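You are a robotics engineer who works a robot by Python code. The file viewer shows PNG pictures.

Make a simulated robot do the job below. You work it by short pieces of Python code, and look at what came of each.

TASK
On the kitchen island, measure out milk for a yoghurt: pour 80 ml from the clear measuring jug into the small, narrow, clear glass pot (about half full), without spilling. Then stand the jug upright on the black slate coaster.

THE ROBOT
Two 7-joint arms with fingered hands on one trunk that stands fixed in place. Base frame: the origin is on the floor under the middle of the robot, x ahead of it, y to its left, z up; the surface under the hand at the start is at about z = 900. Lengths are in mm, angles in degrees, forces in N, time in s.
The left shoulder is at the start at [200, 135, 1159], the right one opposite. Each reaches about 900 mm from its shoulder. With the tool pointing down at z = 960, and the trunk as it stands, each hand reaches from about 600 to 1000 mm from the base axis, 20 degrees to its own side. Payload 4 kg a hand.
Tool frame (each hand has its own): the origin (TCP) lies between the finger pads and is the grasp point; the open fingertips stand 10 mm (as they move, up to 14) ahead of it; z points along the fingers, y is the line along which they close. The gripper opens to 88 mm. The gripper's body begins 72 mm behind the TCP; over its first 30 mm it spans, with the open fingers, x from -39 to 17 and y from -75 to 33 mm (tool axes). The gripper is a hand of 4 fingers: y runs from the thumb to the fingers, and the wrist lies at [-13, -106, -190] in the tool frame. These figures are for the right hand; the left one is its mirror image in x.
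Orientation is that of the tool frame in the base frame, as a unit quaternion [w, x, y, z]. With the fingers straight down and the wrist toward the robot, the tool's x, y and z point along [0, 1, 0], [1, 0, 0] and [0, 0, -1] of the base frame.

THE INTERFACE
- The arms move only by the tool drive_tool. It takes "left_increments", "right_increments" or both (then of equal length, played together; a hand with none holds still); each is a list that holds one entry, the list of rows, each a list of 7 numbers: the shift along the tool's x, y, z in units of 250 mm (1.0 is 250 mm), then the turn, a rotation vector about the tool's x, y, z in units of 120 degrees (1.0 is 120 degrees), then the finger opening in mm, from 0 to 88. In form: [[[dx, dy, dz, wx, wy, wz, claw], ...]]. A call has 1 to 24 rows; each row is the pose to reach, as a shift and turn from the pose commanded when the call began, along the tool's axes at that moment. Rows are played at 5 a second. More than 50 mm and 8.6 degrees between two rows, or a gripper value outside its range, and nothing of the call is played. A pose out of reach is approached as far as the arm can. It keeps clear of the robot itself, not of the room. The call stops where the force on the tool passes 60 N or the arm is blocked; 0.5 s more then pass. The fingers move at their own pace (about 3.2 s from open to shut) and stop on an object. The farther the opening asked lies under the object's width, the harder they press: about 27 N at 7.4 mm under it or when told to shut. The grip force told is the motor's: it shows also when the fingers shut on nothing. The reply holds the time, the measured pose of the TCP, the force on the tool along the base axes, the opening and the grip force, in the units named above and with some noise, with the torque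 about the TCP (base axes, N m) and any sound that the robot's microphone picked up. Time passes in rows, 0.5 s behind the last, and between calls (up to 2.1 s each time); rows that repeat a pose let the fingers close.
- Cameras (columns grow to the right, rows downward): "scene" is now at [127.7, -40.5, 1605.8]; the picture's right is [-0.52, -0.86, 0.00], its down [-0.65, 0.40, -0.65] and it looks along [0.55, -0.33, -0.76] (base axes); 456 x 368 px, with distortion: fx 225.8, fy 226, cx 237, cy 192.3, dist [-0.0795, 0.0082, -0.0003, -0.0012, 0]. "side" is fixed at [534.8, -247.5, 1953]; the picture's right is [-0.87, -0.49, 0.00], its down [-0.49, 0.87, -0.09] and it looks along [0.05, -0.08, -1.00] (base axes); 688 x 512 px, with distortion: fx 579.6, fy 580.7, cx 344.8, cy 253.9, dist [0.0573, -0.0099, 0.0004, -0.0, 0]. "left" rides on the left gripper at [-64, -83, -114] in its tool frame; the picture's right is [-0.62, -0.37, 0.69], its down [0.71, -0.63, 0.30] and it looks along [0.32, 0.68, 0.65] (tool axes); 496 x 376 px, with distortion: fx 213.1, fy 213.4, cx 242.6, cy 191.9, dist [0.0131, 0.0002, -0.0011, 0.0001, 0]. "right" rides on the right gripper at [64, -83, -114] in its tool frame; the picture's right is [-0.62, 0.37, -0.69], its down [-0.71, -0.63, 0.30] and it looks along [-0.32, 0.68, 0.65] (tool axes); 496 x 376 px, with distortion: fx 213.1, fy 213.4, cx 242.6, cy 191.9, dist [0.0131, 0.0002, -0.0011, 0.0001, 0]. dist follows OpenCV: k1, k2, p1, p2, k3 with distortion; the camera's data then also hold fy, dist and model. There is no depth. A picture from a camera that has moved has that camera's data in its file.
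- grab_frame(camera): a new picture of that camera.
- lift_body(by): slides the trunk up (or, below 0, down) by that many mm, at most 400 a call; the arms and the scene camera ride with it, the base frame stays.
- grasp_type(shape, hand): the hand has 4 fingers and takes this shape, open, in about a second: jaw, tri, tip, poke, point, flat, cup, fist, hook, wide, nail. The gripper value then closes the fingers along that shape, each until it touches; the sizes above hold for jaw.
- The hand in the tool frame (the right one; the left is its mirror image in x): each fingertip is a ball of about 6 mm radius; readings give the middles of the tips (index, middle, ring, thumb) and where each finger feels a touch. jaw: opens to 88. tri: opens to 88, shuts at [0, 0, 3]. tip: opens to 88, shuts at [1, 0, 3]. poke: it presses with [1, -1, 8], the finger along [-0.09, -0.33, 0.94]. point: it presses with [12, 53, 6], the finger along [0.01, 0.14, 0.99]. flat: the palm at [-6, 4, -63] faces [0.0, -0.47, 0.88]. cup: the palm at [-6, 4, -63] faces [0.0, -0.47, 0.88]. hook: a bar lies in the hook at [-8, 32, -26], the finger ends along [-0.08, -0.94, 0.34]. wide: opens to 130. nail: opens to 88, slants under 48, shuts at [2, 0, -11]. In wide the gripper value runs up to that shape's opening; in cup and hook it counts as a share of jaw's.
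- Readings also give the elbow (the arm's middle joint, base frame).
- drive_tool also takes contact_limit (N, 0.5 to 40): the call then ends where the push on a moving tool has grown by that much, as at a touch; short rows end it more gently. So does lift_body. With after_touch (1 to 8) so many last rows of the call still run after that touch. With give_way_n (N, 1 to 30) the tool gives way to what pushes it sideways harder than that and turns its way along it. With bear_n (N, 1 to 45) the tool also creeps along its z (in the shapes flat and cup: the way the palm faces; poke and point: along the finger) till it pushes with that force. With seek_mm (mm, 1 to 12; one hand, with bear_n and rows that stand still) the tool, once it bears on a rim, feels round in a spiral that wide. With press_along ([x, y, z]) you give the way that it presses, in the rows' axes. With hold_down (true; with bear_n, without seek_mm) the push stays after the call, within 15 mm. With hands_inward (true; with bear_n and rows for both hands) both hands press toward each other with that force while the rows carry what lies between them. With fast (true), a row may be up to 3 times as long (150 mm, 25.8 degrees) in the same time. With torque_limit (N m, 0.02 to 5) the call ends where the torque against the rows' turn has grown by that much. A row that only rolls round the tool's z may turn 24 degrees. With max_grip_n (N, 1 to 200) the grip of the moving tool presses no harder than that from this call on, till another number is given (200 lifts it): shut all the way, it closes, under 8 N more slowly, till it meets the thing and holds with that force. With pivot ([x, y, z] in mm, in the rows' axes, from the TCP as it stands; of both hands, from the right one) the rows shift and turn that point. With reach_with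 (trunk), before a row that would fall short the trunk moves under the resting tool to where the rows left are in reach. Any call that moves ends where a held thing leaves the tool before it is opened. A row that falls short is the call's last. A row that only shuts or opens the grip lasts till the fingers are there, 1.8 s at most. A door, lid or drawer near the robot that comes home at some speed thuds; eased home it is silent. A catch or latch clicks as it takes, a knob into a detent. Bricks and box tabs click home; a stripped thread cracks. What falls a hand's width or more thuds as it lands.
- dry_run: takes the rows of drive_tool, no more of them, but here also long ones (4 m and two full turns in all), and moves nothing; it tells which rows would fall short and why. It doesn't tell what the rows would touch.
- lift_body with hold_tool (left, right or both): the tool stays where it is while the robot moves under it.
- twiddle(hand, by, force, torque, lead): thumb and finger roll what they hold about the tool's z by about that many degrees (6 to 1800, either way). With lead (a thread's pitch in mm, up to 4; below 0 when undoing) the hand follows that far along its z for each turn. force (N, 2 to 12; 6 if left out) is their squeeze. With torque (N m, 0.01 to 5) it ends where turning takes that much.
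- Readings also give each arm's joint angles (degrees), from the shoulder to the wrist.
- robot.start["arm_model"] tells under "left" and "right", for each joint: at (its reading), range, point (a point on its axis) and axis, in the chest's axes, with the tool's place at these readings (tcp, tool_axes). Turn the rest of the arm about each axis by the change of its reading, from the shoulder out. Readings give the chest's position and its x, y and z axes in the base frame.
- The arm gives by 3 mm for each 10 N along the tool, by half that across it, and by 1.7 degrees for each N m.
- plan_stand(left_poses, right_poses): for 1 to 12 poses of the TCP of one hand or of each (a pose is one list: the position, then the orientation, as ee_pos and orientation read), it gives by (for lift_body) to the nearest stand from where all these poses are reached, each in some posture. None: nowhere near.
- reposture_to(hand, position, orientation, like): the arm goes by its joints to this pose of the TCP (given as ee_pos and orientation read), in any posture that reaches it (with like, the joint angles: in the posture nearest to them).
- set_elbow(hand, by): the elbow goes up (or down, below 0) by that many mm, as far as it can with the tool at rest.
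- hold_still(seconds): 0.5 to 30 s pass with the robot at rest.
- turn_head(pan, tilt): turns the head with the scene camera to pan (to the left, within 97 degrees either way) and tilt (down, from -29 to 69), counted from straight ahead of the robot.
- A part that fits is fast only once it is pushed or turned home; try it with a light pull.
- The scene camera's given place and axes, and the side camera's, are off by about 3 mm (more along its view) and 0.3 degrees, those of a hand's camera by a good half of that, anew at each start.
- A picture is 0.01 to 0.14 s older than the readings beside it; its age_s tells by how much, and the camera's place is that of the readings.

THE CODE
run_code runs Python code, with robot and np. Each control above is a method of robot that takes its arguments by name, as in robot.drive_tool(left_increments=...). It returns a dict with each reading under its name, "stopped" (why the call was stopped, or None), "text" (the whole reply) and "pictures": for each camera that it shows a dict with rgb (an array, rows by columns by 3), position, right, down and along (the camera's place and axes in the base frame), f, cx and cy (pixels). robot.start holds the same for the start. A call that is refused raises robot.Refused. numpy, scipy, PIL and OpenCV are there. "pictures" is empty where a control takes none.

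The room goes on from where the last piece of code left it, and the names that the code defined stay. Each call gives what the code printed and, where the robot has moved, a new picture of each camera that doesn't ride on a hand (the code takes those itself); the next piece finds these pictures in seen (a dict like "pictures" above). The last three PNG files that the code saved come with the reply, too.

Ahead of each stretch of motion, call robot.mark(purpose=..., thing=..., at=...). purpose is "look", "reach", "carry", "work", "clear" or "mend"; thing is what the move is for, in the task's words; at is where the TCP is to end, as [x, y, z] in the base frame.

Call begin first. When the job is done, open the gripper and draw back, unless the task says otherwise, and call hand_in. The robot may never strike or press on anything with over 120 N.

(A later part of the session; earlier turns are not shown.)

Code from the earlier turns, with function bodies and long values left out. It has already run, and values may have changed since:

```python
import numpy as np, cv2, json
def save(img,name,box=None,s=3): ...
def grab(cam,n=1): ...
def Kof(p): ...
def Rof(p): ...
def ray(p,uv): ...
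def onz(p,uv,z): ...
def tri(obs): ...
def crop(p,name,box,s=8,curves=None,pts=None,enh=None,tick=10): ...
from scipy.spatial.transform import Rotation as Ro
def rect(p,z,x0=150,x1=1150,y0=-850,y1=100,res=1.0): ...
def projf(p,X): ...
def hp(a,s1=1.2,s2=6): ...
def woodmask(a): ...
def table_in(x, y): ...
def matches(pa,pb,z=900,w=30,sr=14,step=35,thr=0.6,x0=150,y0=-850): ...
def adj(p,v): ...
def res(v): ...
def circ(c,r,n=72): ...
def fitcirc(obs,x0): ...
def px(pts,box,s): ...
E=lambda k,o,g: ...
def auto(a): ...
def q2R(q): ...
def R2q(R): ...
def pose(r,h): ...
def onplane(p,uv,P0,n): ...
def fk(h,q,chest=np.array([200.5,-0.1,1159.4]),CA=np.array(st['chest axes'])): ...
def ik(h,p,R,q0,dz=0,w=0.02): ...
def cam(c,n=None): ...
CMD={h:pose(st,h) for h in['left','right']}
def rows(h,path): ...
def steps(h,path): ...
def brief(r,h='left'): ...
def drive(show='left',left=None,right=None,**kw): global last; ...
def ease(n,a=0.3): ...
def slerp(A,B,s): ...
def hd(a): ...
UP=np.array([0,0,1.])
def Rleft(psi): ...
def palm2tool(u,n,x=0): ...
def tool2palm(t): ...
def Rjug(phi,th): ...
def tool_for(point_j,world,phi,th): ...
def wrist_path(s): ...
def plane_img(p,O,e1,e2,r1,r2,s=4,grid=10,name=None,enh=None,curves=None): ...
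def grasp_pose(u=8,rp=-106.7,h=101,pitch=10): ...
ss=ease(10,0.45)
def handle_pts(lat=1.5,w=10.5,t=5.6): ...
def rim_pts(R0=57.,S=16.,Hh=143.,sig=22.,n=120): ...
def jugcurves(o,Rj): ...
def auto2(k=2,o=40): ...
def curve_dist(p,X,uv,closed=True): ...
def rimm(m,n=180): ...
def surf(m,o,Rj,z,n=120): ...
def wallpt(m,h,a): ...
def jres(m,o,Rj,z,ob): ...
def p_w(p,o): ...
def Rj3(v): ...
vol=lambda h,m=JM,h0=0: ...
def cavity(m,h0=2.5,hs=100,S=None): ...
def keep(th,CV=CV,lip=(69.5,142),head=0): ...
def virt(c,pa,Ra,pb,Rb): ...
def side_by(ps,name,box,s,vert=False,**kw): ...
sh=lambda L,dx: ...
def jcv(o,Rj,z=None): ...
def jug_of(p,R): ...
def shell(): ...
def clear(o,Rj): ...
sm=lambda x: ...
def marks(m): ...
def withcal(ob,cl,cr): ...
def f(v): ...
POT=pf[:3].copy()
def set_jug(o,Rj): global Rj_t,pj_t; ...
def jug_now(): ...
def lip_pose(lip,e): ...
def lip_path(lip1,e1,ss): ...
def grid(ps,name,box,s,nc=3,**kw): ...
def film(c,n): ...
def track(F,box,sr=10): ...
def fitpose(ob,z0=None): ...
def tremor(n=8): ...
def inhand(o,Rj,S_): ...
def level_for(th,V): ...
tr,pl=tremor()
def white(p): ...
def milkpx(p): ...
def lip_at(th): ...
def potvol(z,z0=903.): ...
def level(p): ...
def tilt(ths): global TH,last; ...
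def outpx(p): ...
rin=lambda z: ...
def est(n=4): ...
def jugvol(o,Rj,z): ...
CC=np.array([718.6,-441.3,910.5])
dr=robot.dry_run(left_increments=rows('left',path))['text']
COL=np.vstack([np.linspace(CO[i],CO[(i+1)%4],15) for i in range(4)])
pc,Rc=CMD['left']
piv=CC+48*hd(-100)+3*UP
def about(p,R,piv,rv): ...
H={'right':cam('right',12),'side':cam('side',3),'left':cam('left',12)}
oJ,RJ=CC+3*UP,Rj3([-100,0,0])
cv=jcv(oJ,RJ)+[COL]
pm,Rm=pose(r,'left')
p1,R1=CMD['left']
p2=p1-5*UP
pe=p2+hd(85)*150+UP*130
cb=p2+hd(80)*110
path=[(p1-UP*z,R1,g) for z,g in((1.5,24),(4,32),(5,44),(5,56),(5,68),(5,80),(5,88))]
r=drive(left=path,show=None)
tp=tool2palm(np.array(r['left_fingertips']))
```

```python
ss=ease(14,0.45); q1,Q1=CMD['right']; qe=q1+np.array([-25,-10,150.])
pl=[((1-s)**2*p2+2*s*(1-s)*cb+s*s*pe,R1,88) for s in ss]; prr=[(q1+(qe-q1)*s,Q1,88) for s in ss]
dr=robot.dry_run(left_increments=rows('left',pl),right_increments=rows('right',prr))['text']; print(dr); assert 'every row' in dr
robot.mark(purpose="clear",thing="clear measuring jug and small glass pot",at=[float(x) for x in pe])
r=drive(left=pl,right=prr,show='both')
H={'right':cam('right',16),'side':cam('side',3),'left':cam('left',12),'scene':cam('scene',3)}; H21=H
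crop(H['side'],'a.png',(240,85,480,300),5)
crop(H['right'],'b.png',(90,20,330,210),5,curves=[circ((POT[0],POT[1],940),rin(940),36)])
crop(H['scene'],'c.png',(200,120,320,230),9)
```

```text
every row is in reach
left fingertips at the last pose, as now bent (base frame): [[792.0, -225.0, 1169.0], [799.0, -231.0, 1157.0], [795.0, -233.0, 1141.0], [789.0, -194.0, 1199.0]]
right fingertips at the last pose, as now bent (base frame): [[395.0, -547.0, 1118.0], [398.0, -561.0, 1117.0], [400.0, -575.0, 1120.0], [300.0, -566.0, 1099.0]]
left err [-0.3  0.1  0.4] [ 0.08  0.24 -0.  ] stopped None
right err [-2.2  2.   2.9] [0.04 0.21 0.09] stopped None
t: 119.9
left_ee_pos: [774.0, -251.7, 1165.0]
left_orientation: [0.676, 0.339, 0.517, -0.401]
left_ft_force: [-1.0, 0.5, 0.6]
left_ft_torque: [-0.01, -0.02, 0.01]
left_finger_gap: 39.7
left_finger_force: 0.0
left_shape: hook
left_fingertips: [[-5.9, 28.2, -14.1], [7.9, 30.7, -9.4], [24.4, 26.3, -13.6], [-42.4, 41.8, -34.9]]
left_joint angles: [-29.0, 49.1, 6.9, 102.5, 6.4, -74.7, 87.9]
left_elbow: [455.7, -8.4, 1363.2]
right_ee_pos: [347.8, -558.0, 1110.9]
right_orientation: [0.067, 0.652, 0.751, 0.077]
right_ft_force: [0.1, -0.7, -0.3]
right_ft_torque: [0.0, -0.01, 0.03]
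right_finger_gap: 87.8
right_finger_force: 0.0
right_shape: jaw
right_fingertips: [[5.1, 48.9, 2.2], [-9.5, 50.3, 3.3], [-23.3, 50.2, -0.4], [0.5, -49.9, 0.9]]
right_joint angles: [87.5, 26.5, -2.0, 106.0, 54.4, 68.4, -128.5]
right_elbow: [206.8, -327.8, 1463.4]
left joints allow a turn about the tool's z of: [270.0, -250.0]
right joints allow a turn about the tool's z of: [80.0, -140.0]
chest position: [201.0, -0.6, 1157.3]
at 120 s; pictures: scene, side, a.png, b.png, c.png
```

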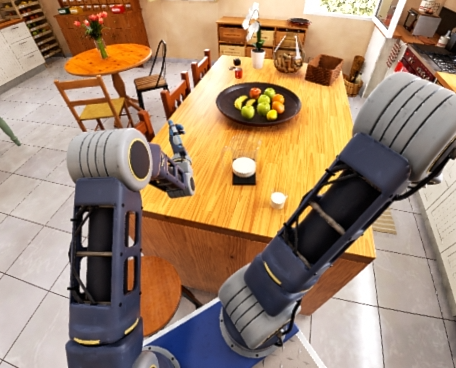

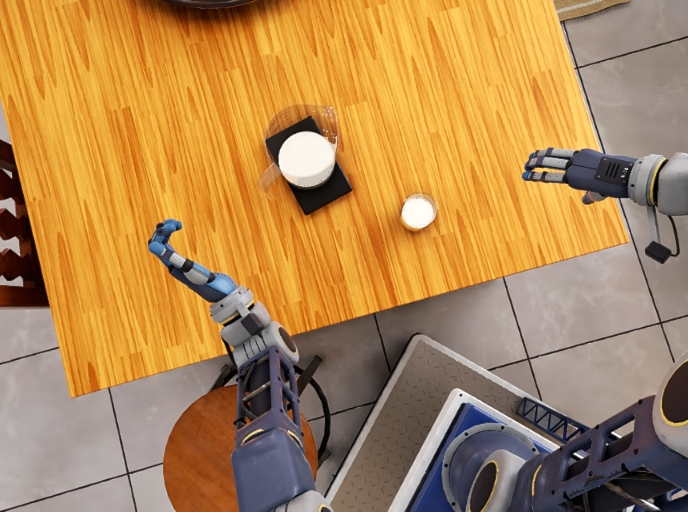

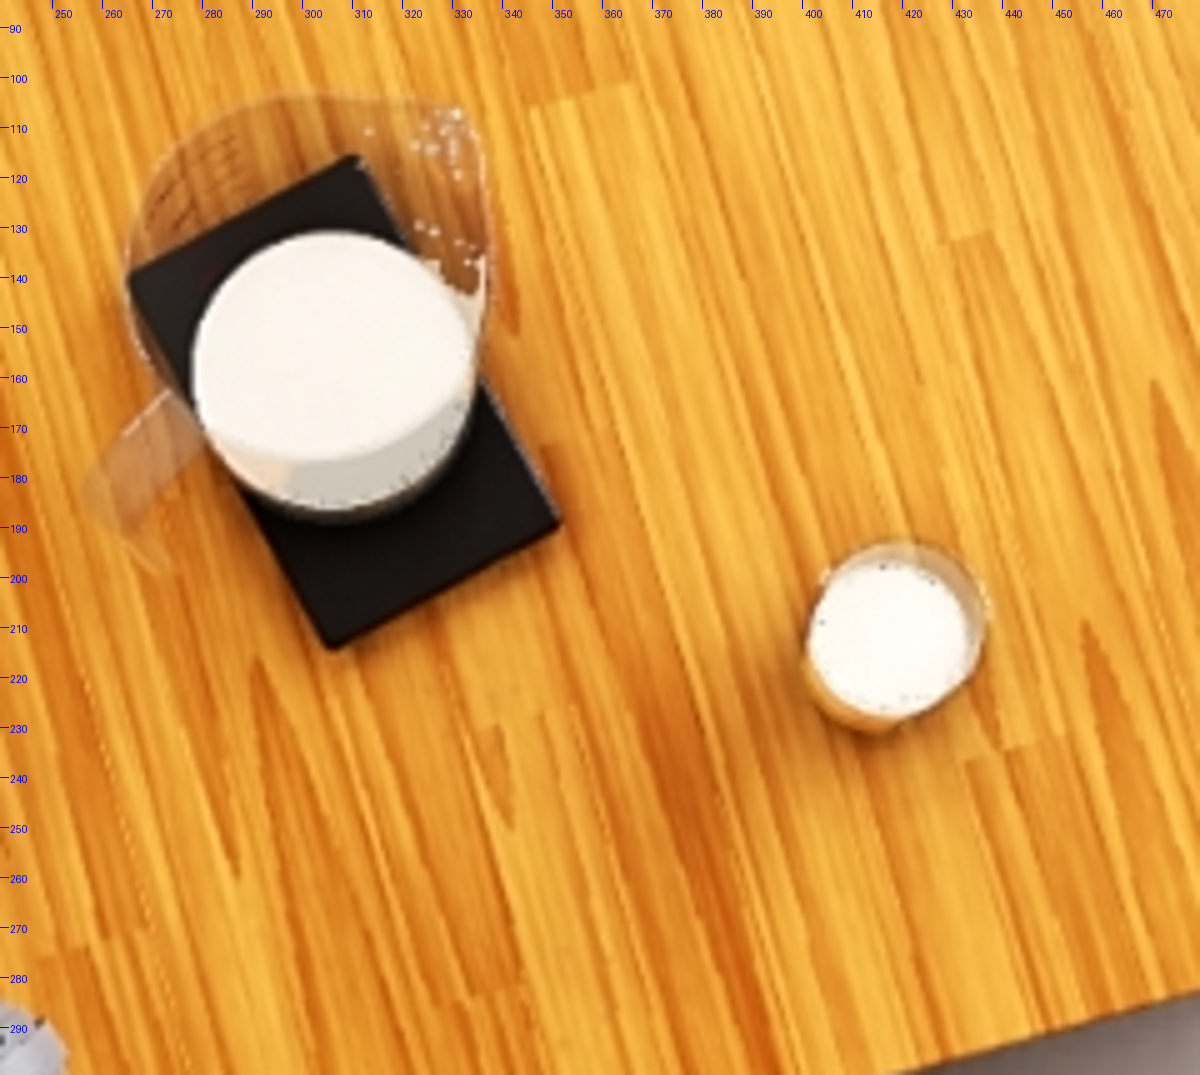

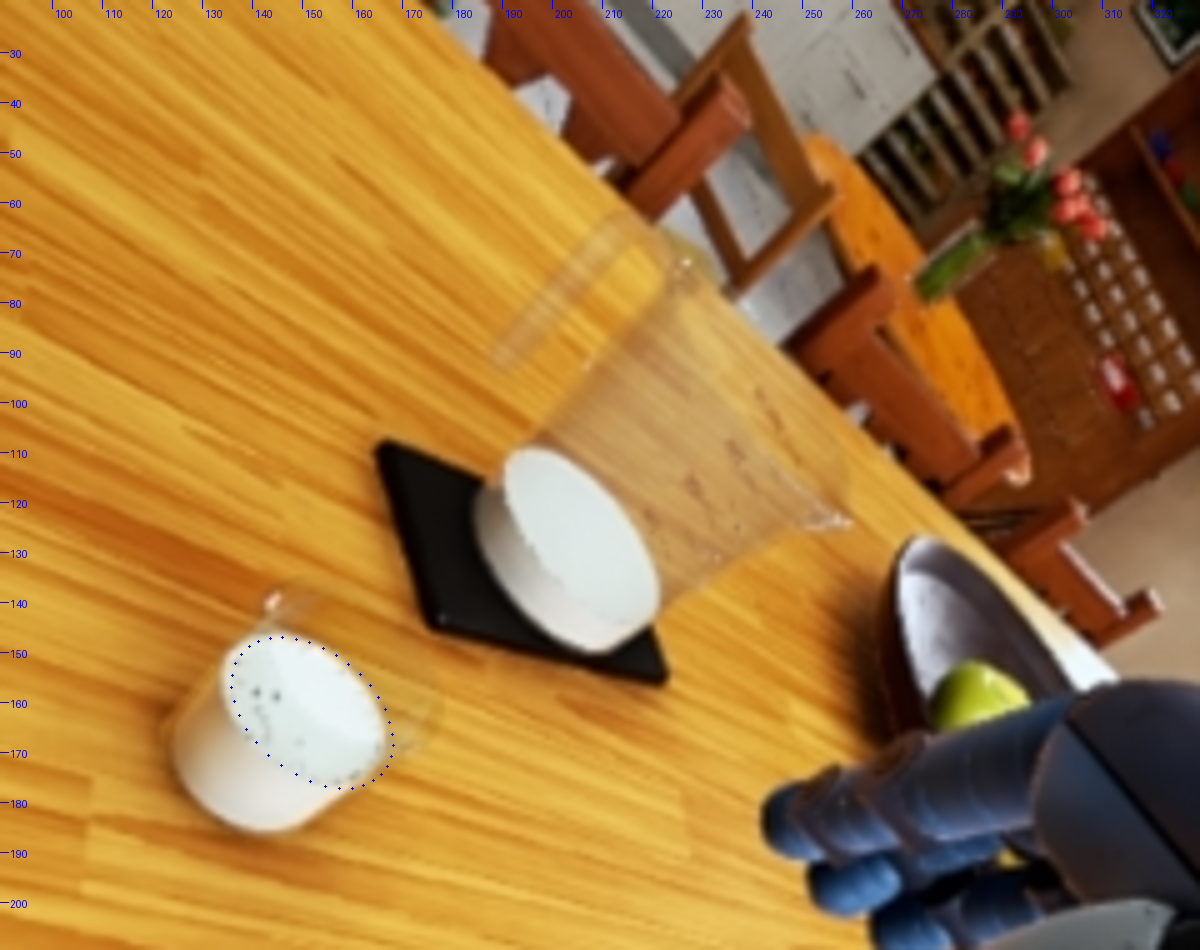

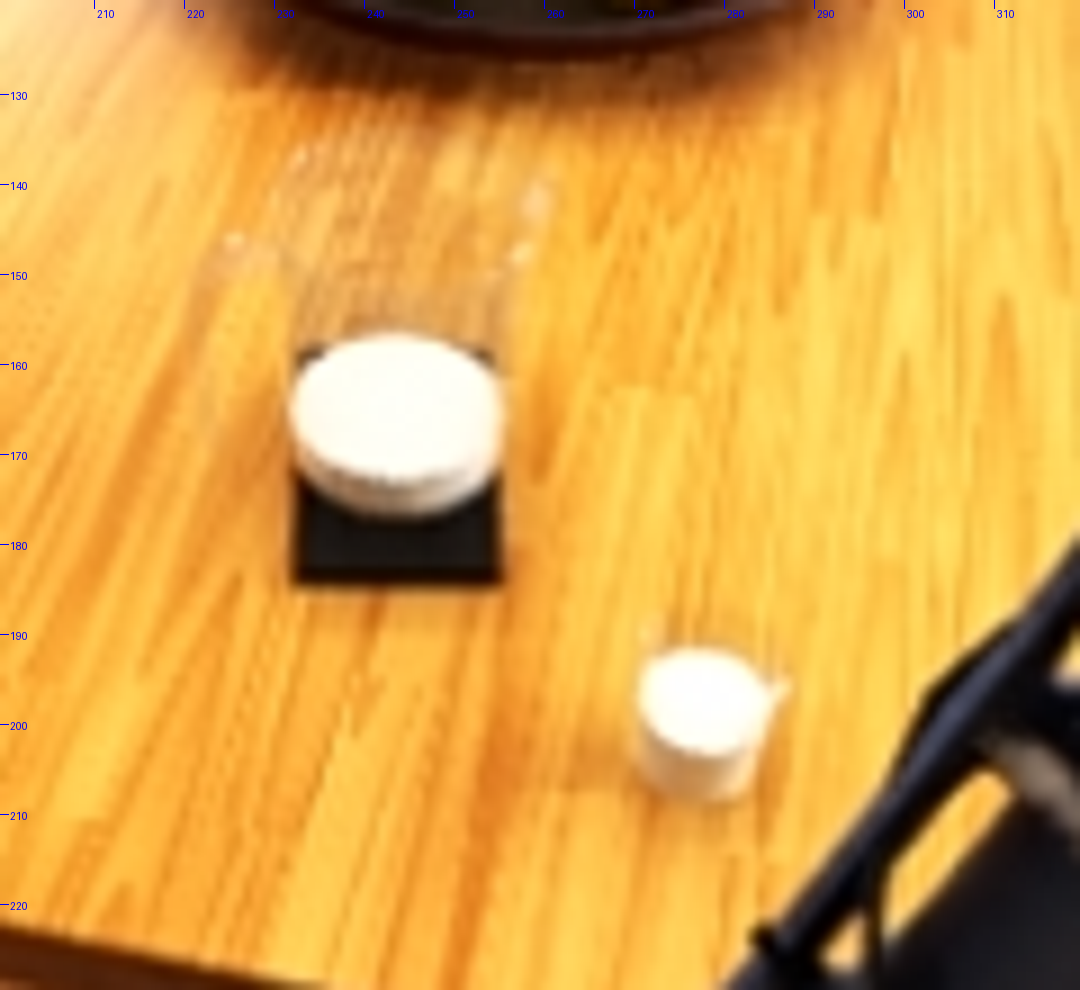

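Request:
hand_in()

```text
Handed in.
```

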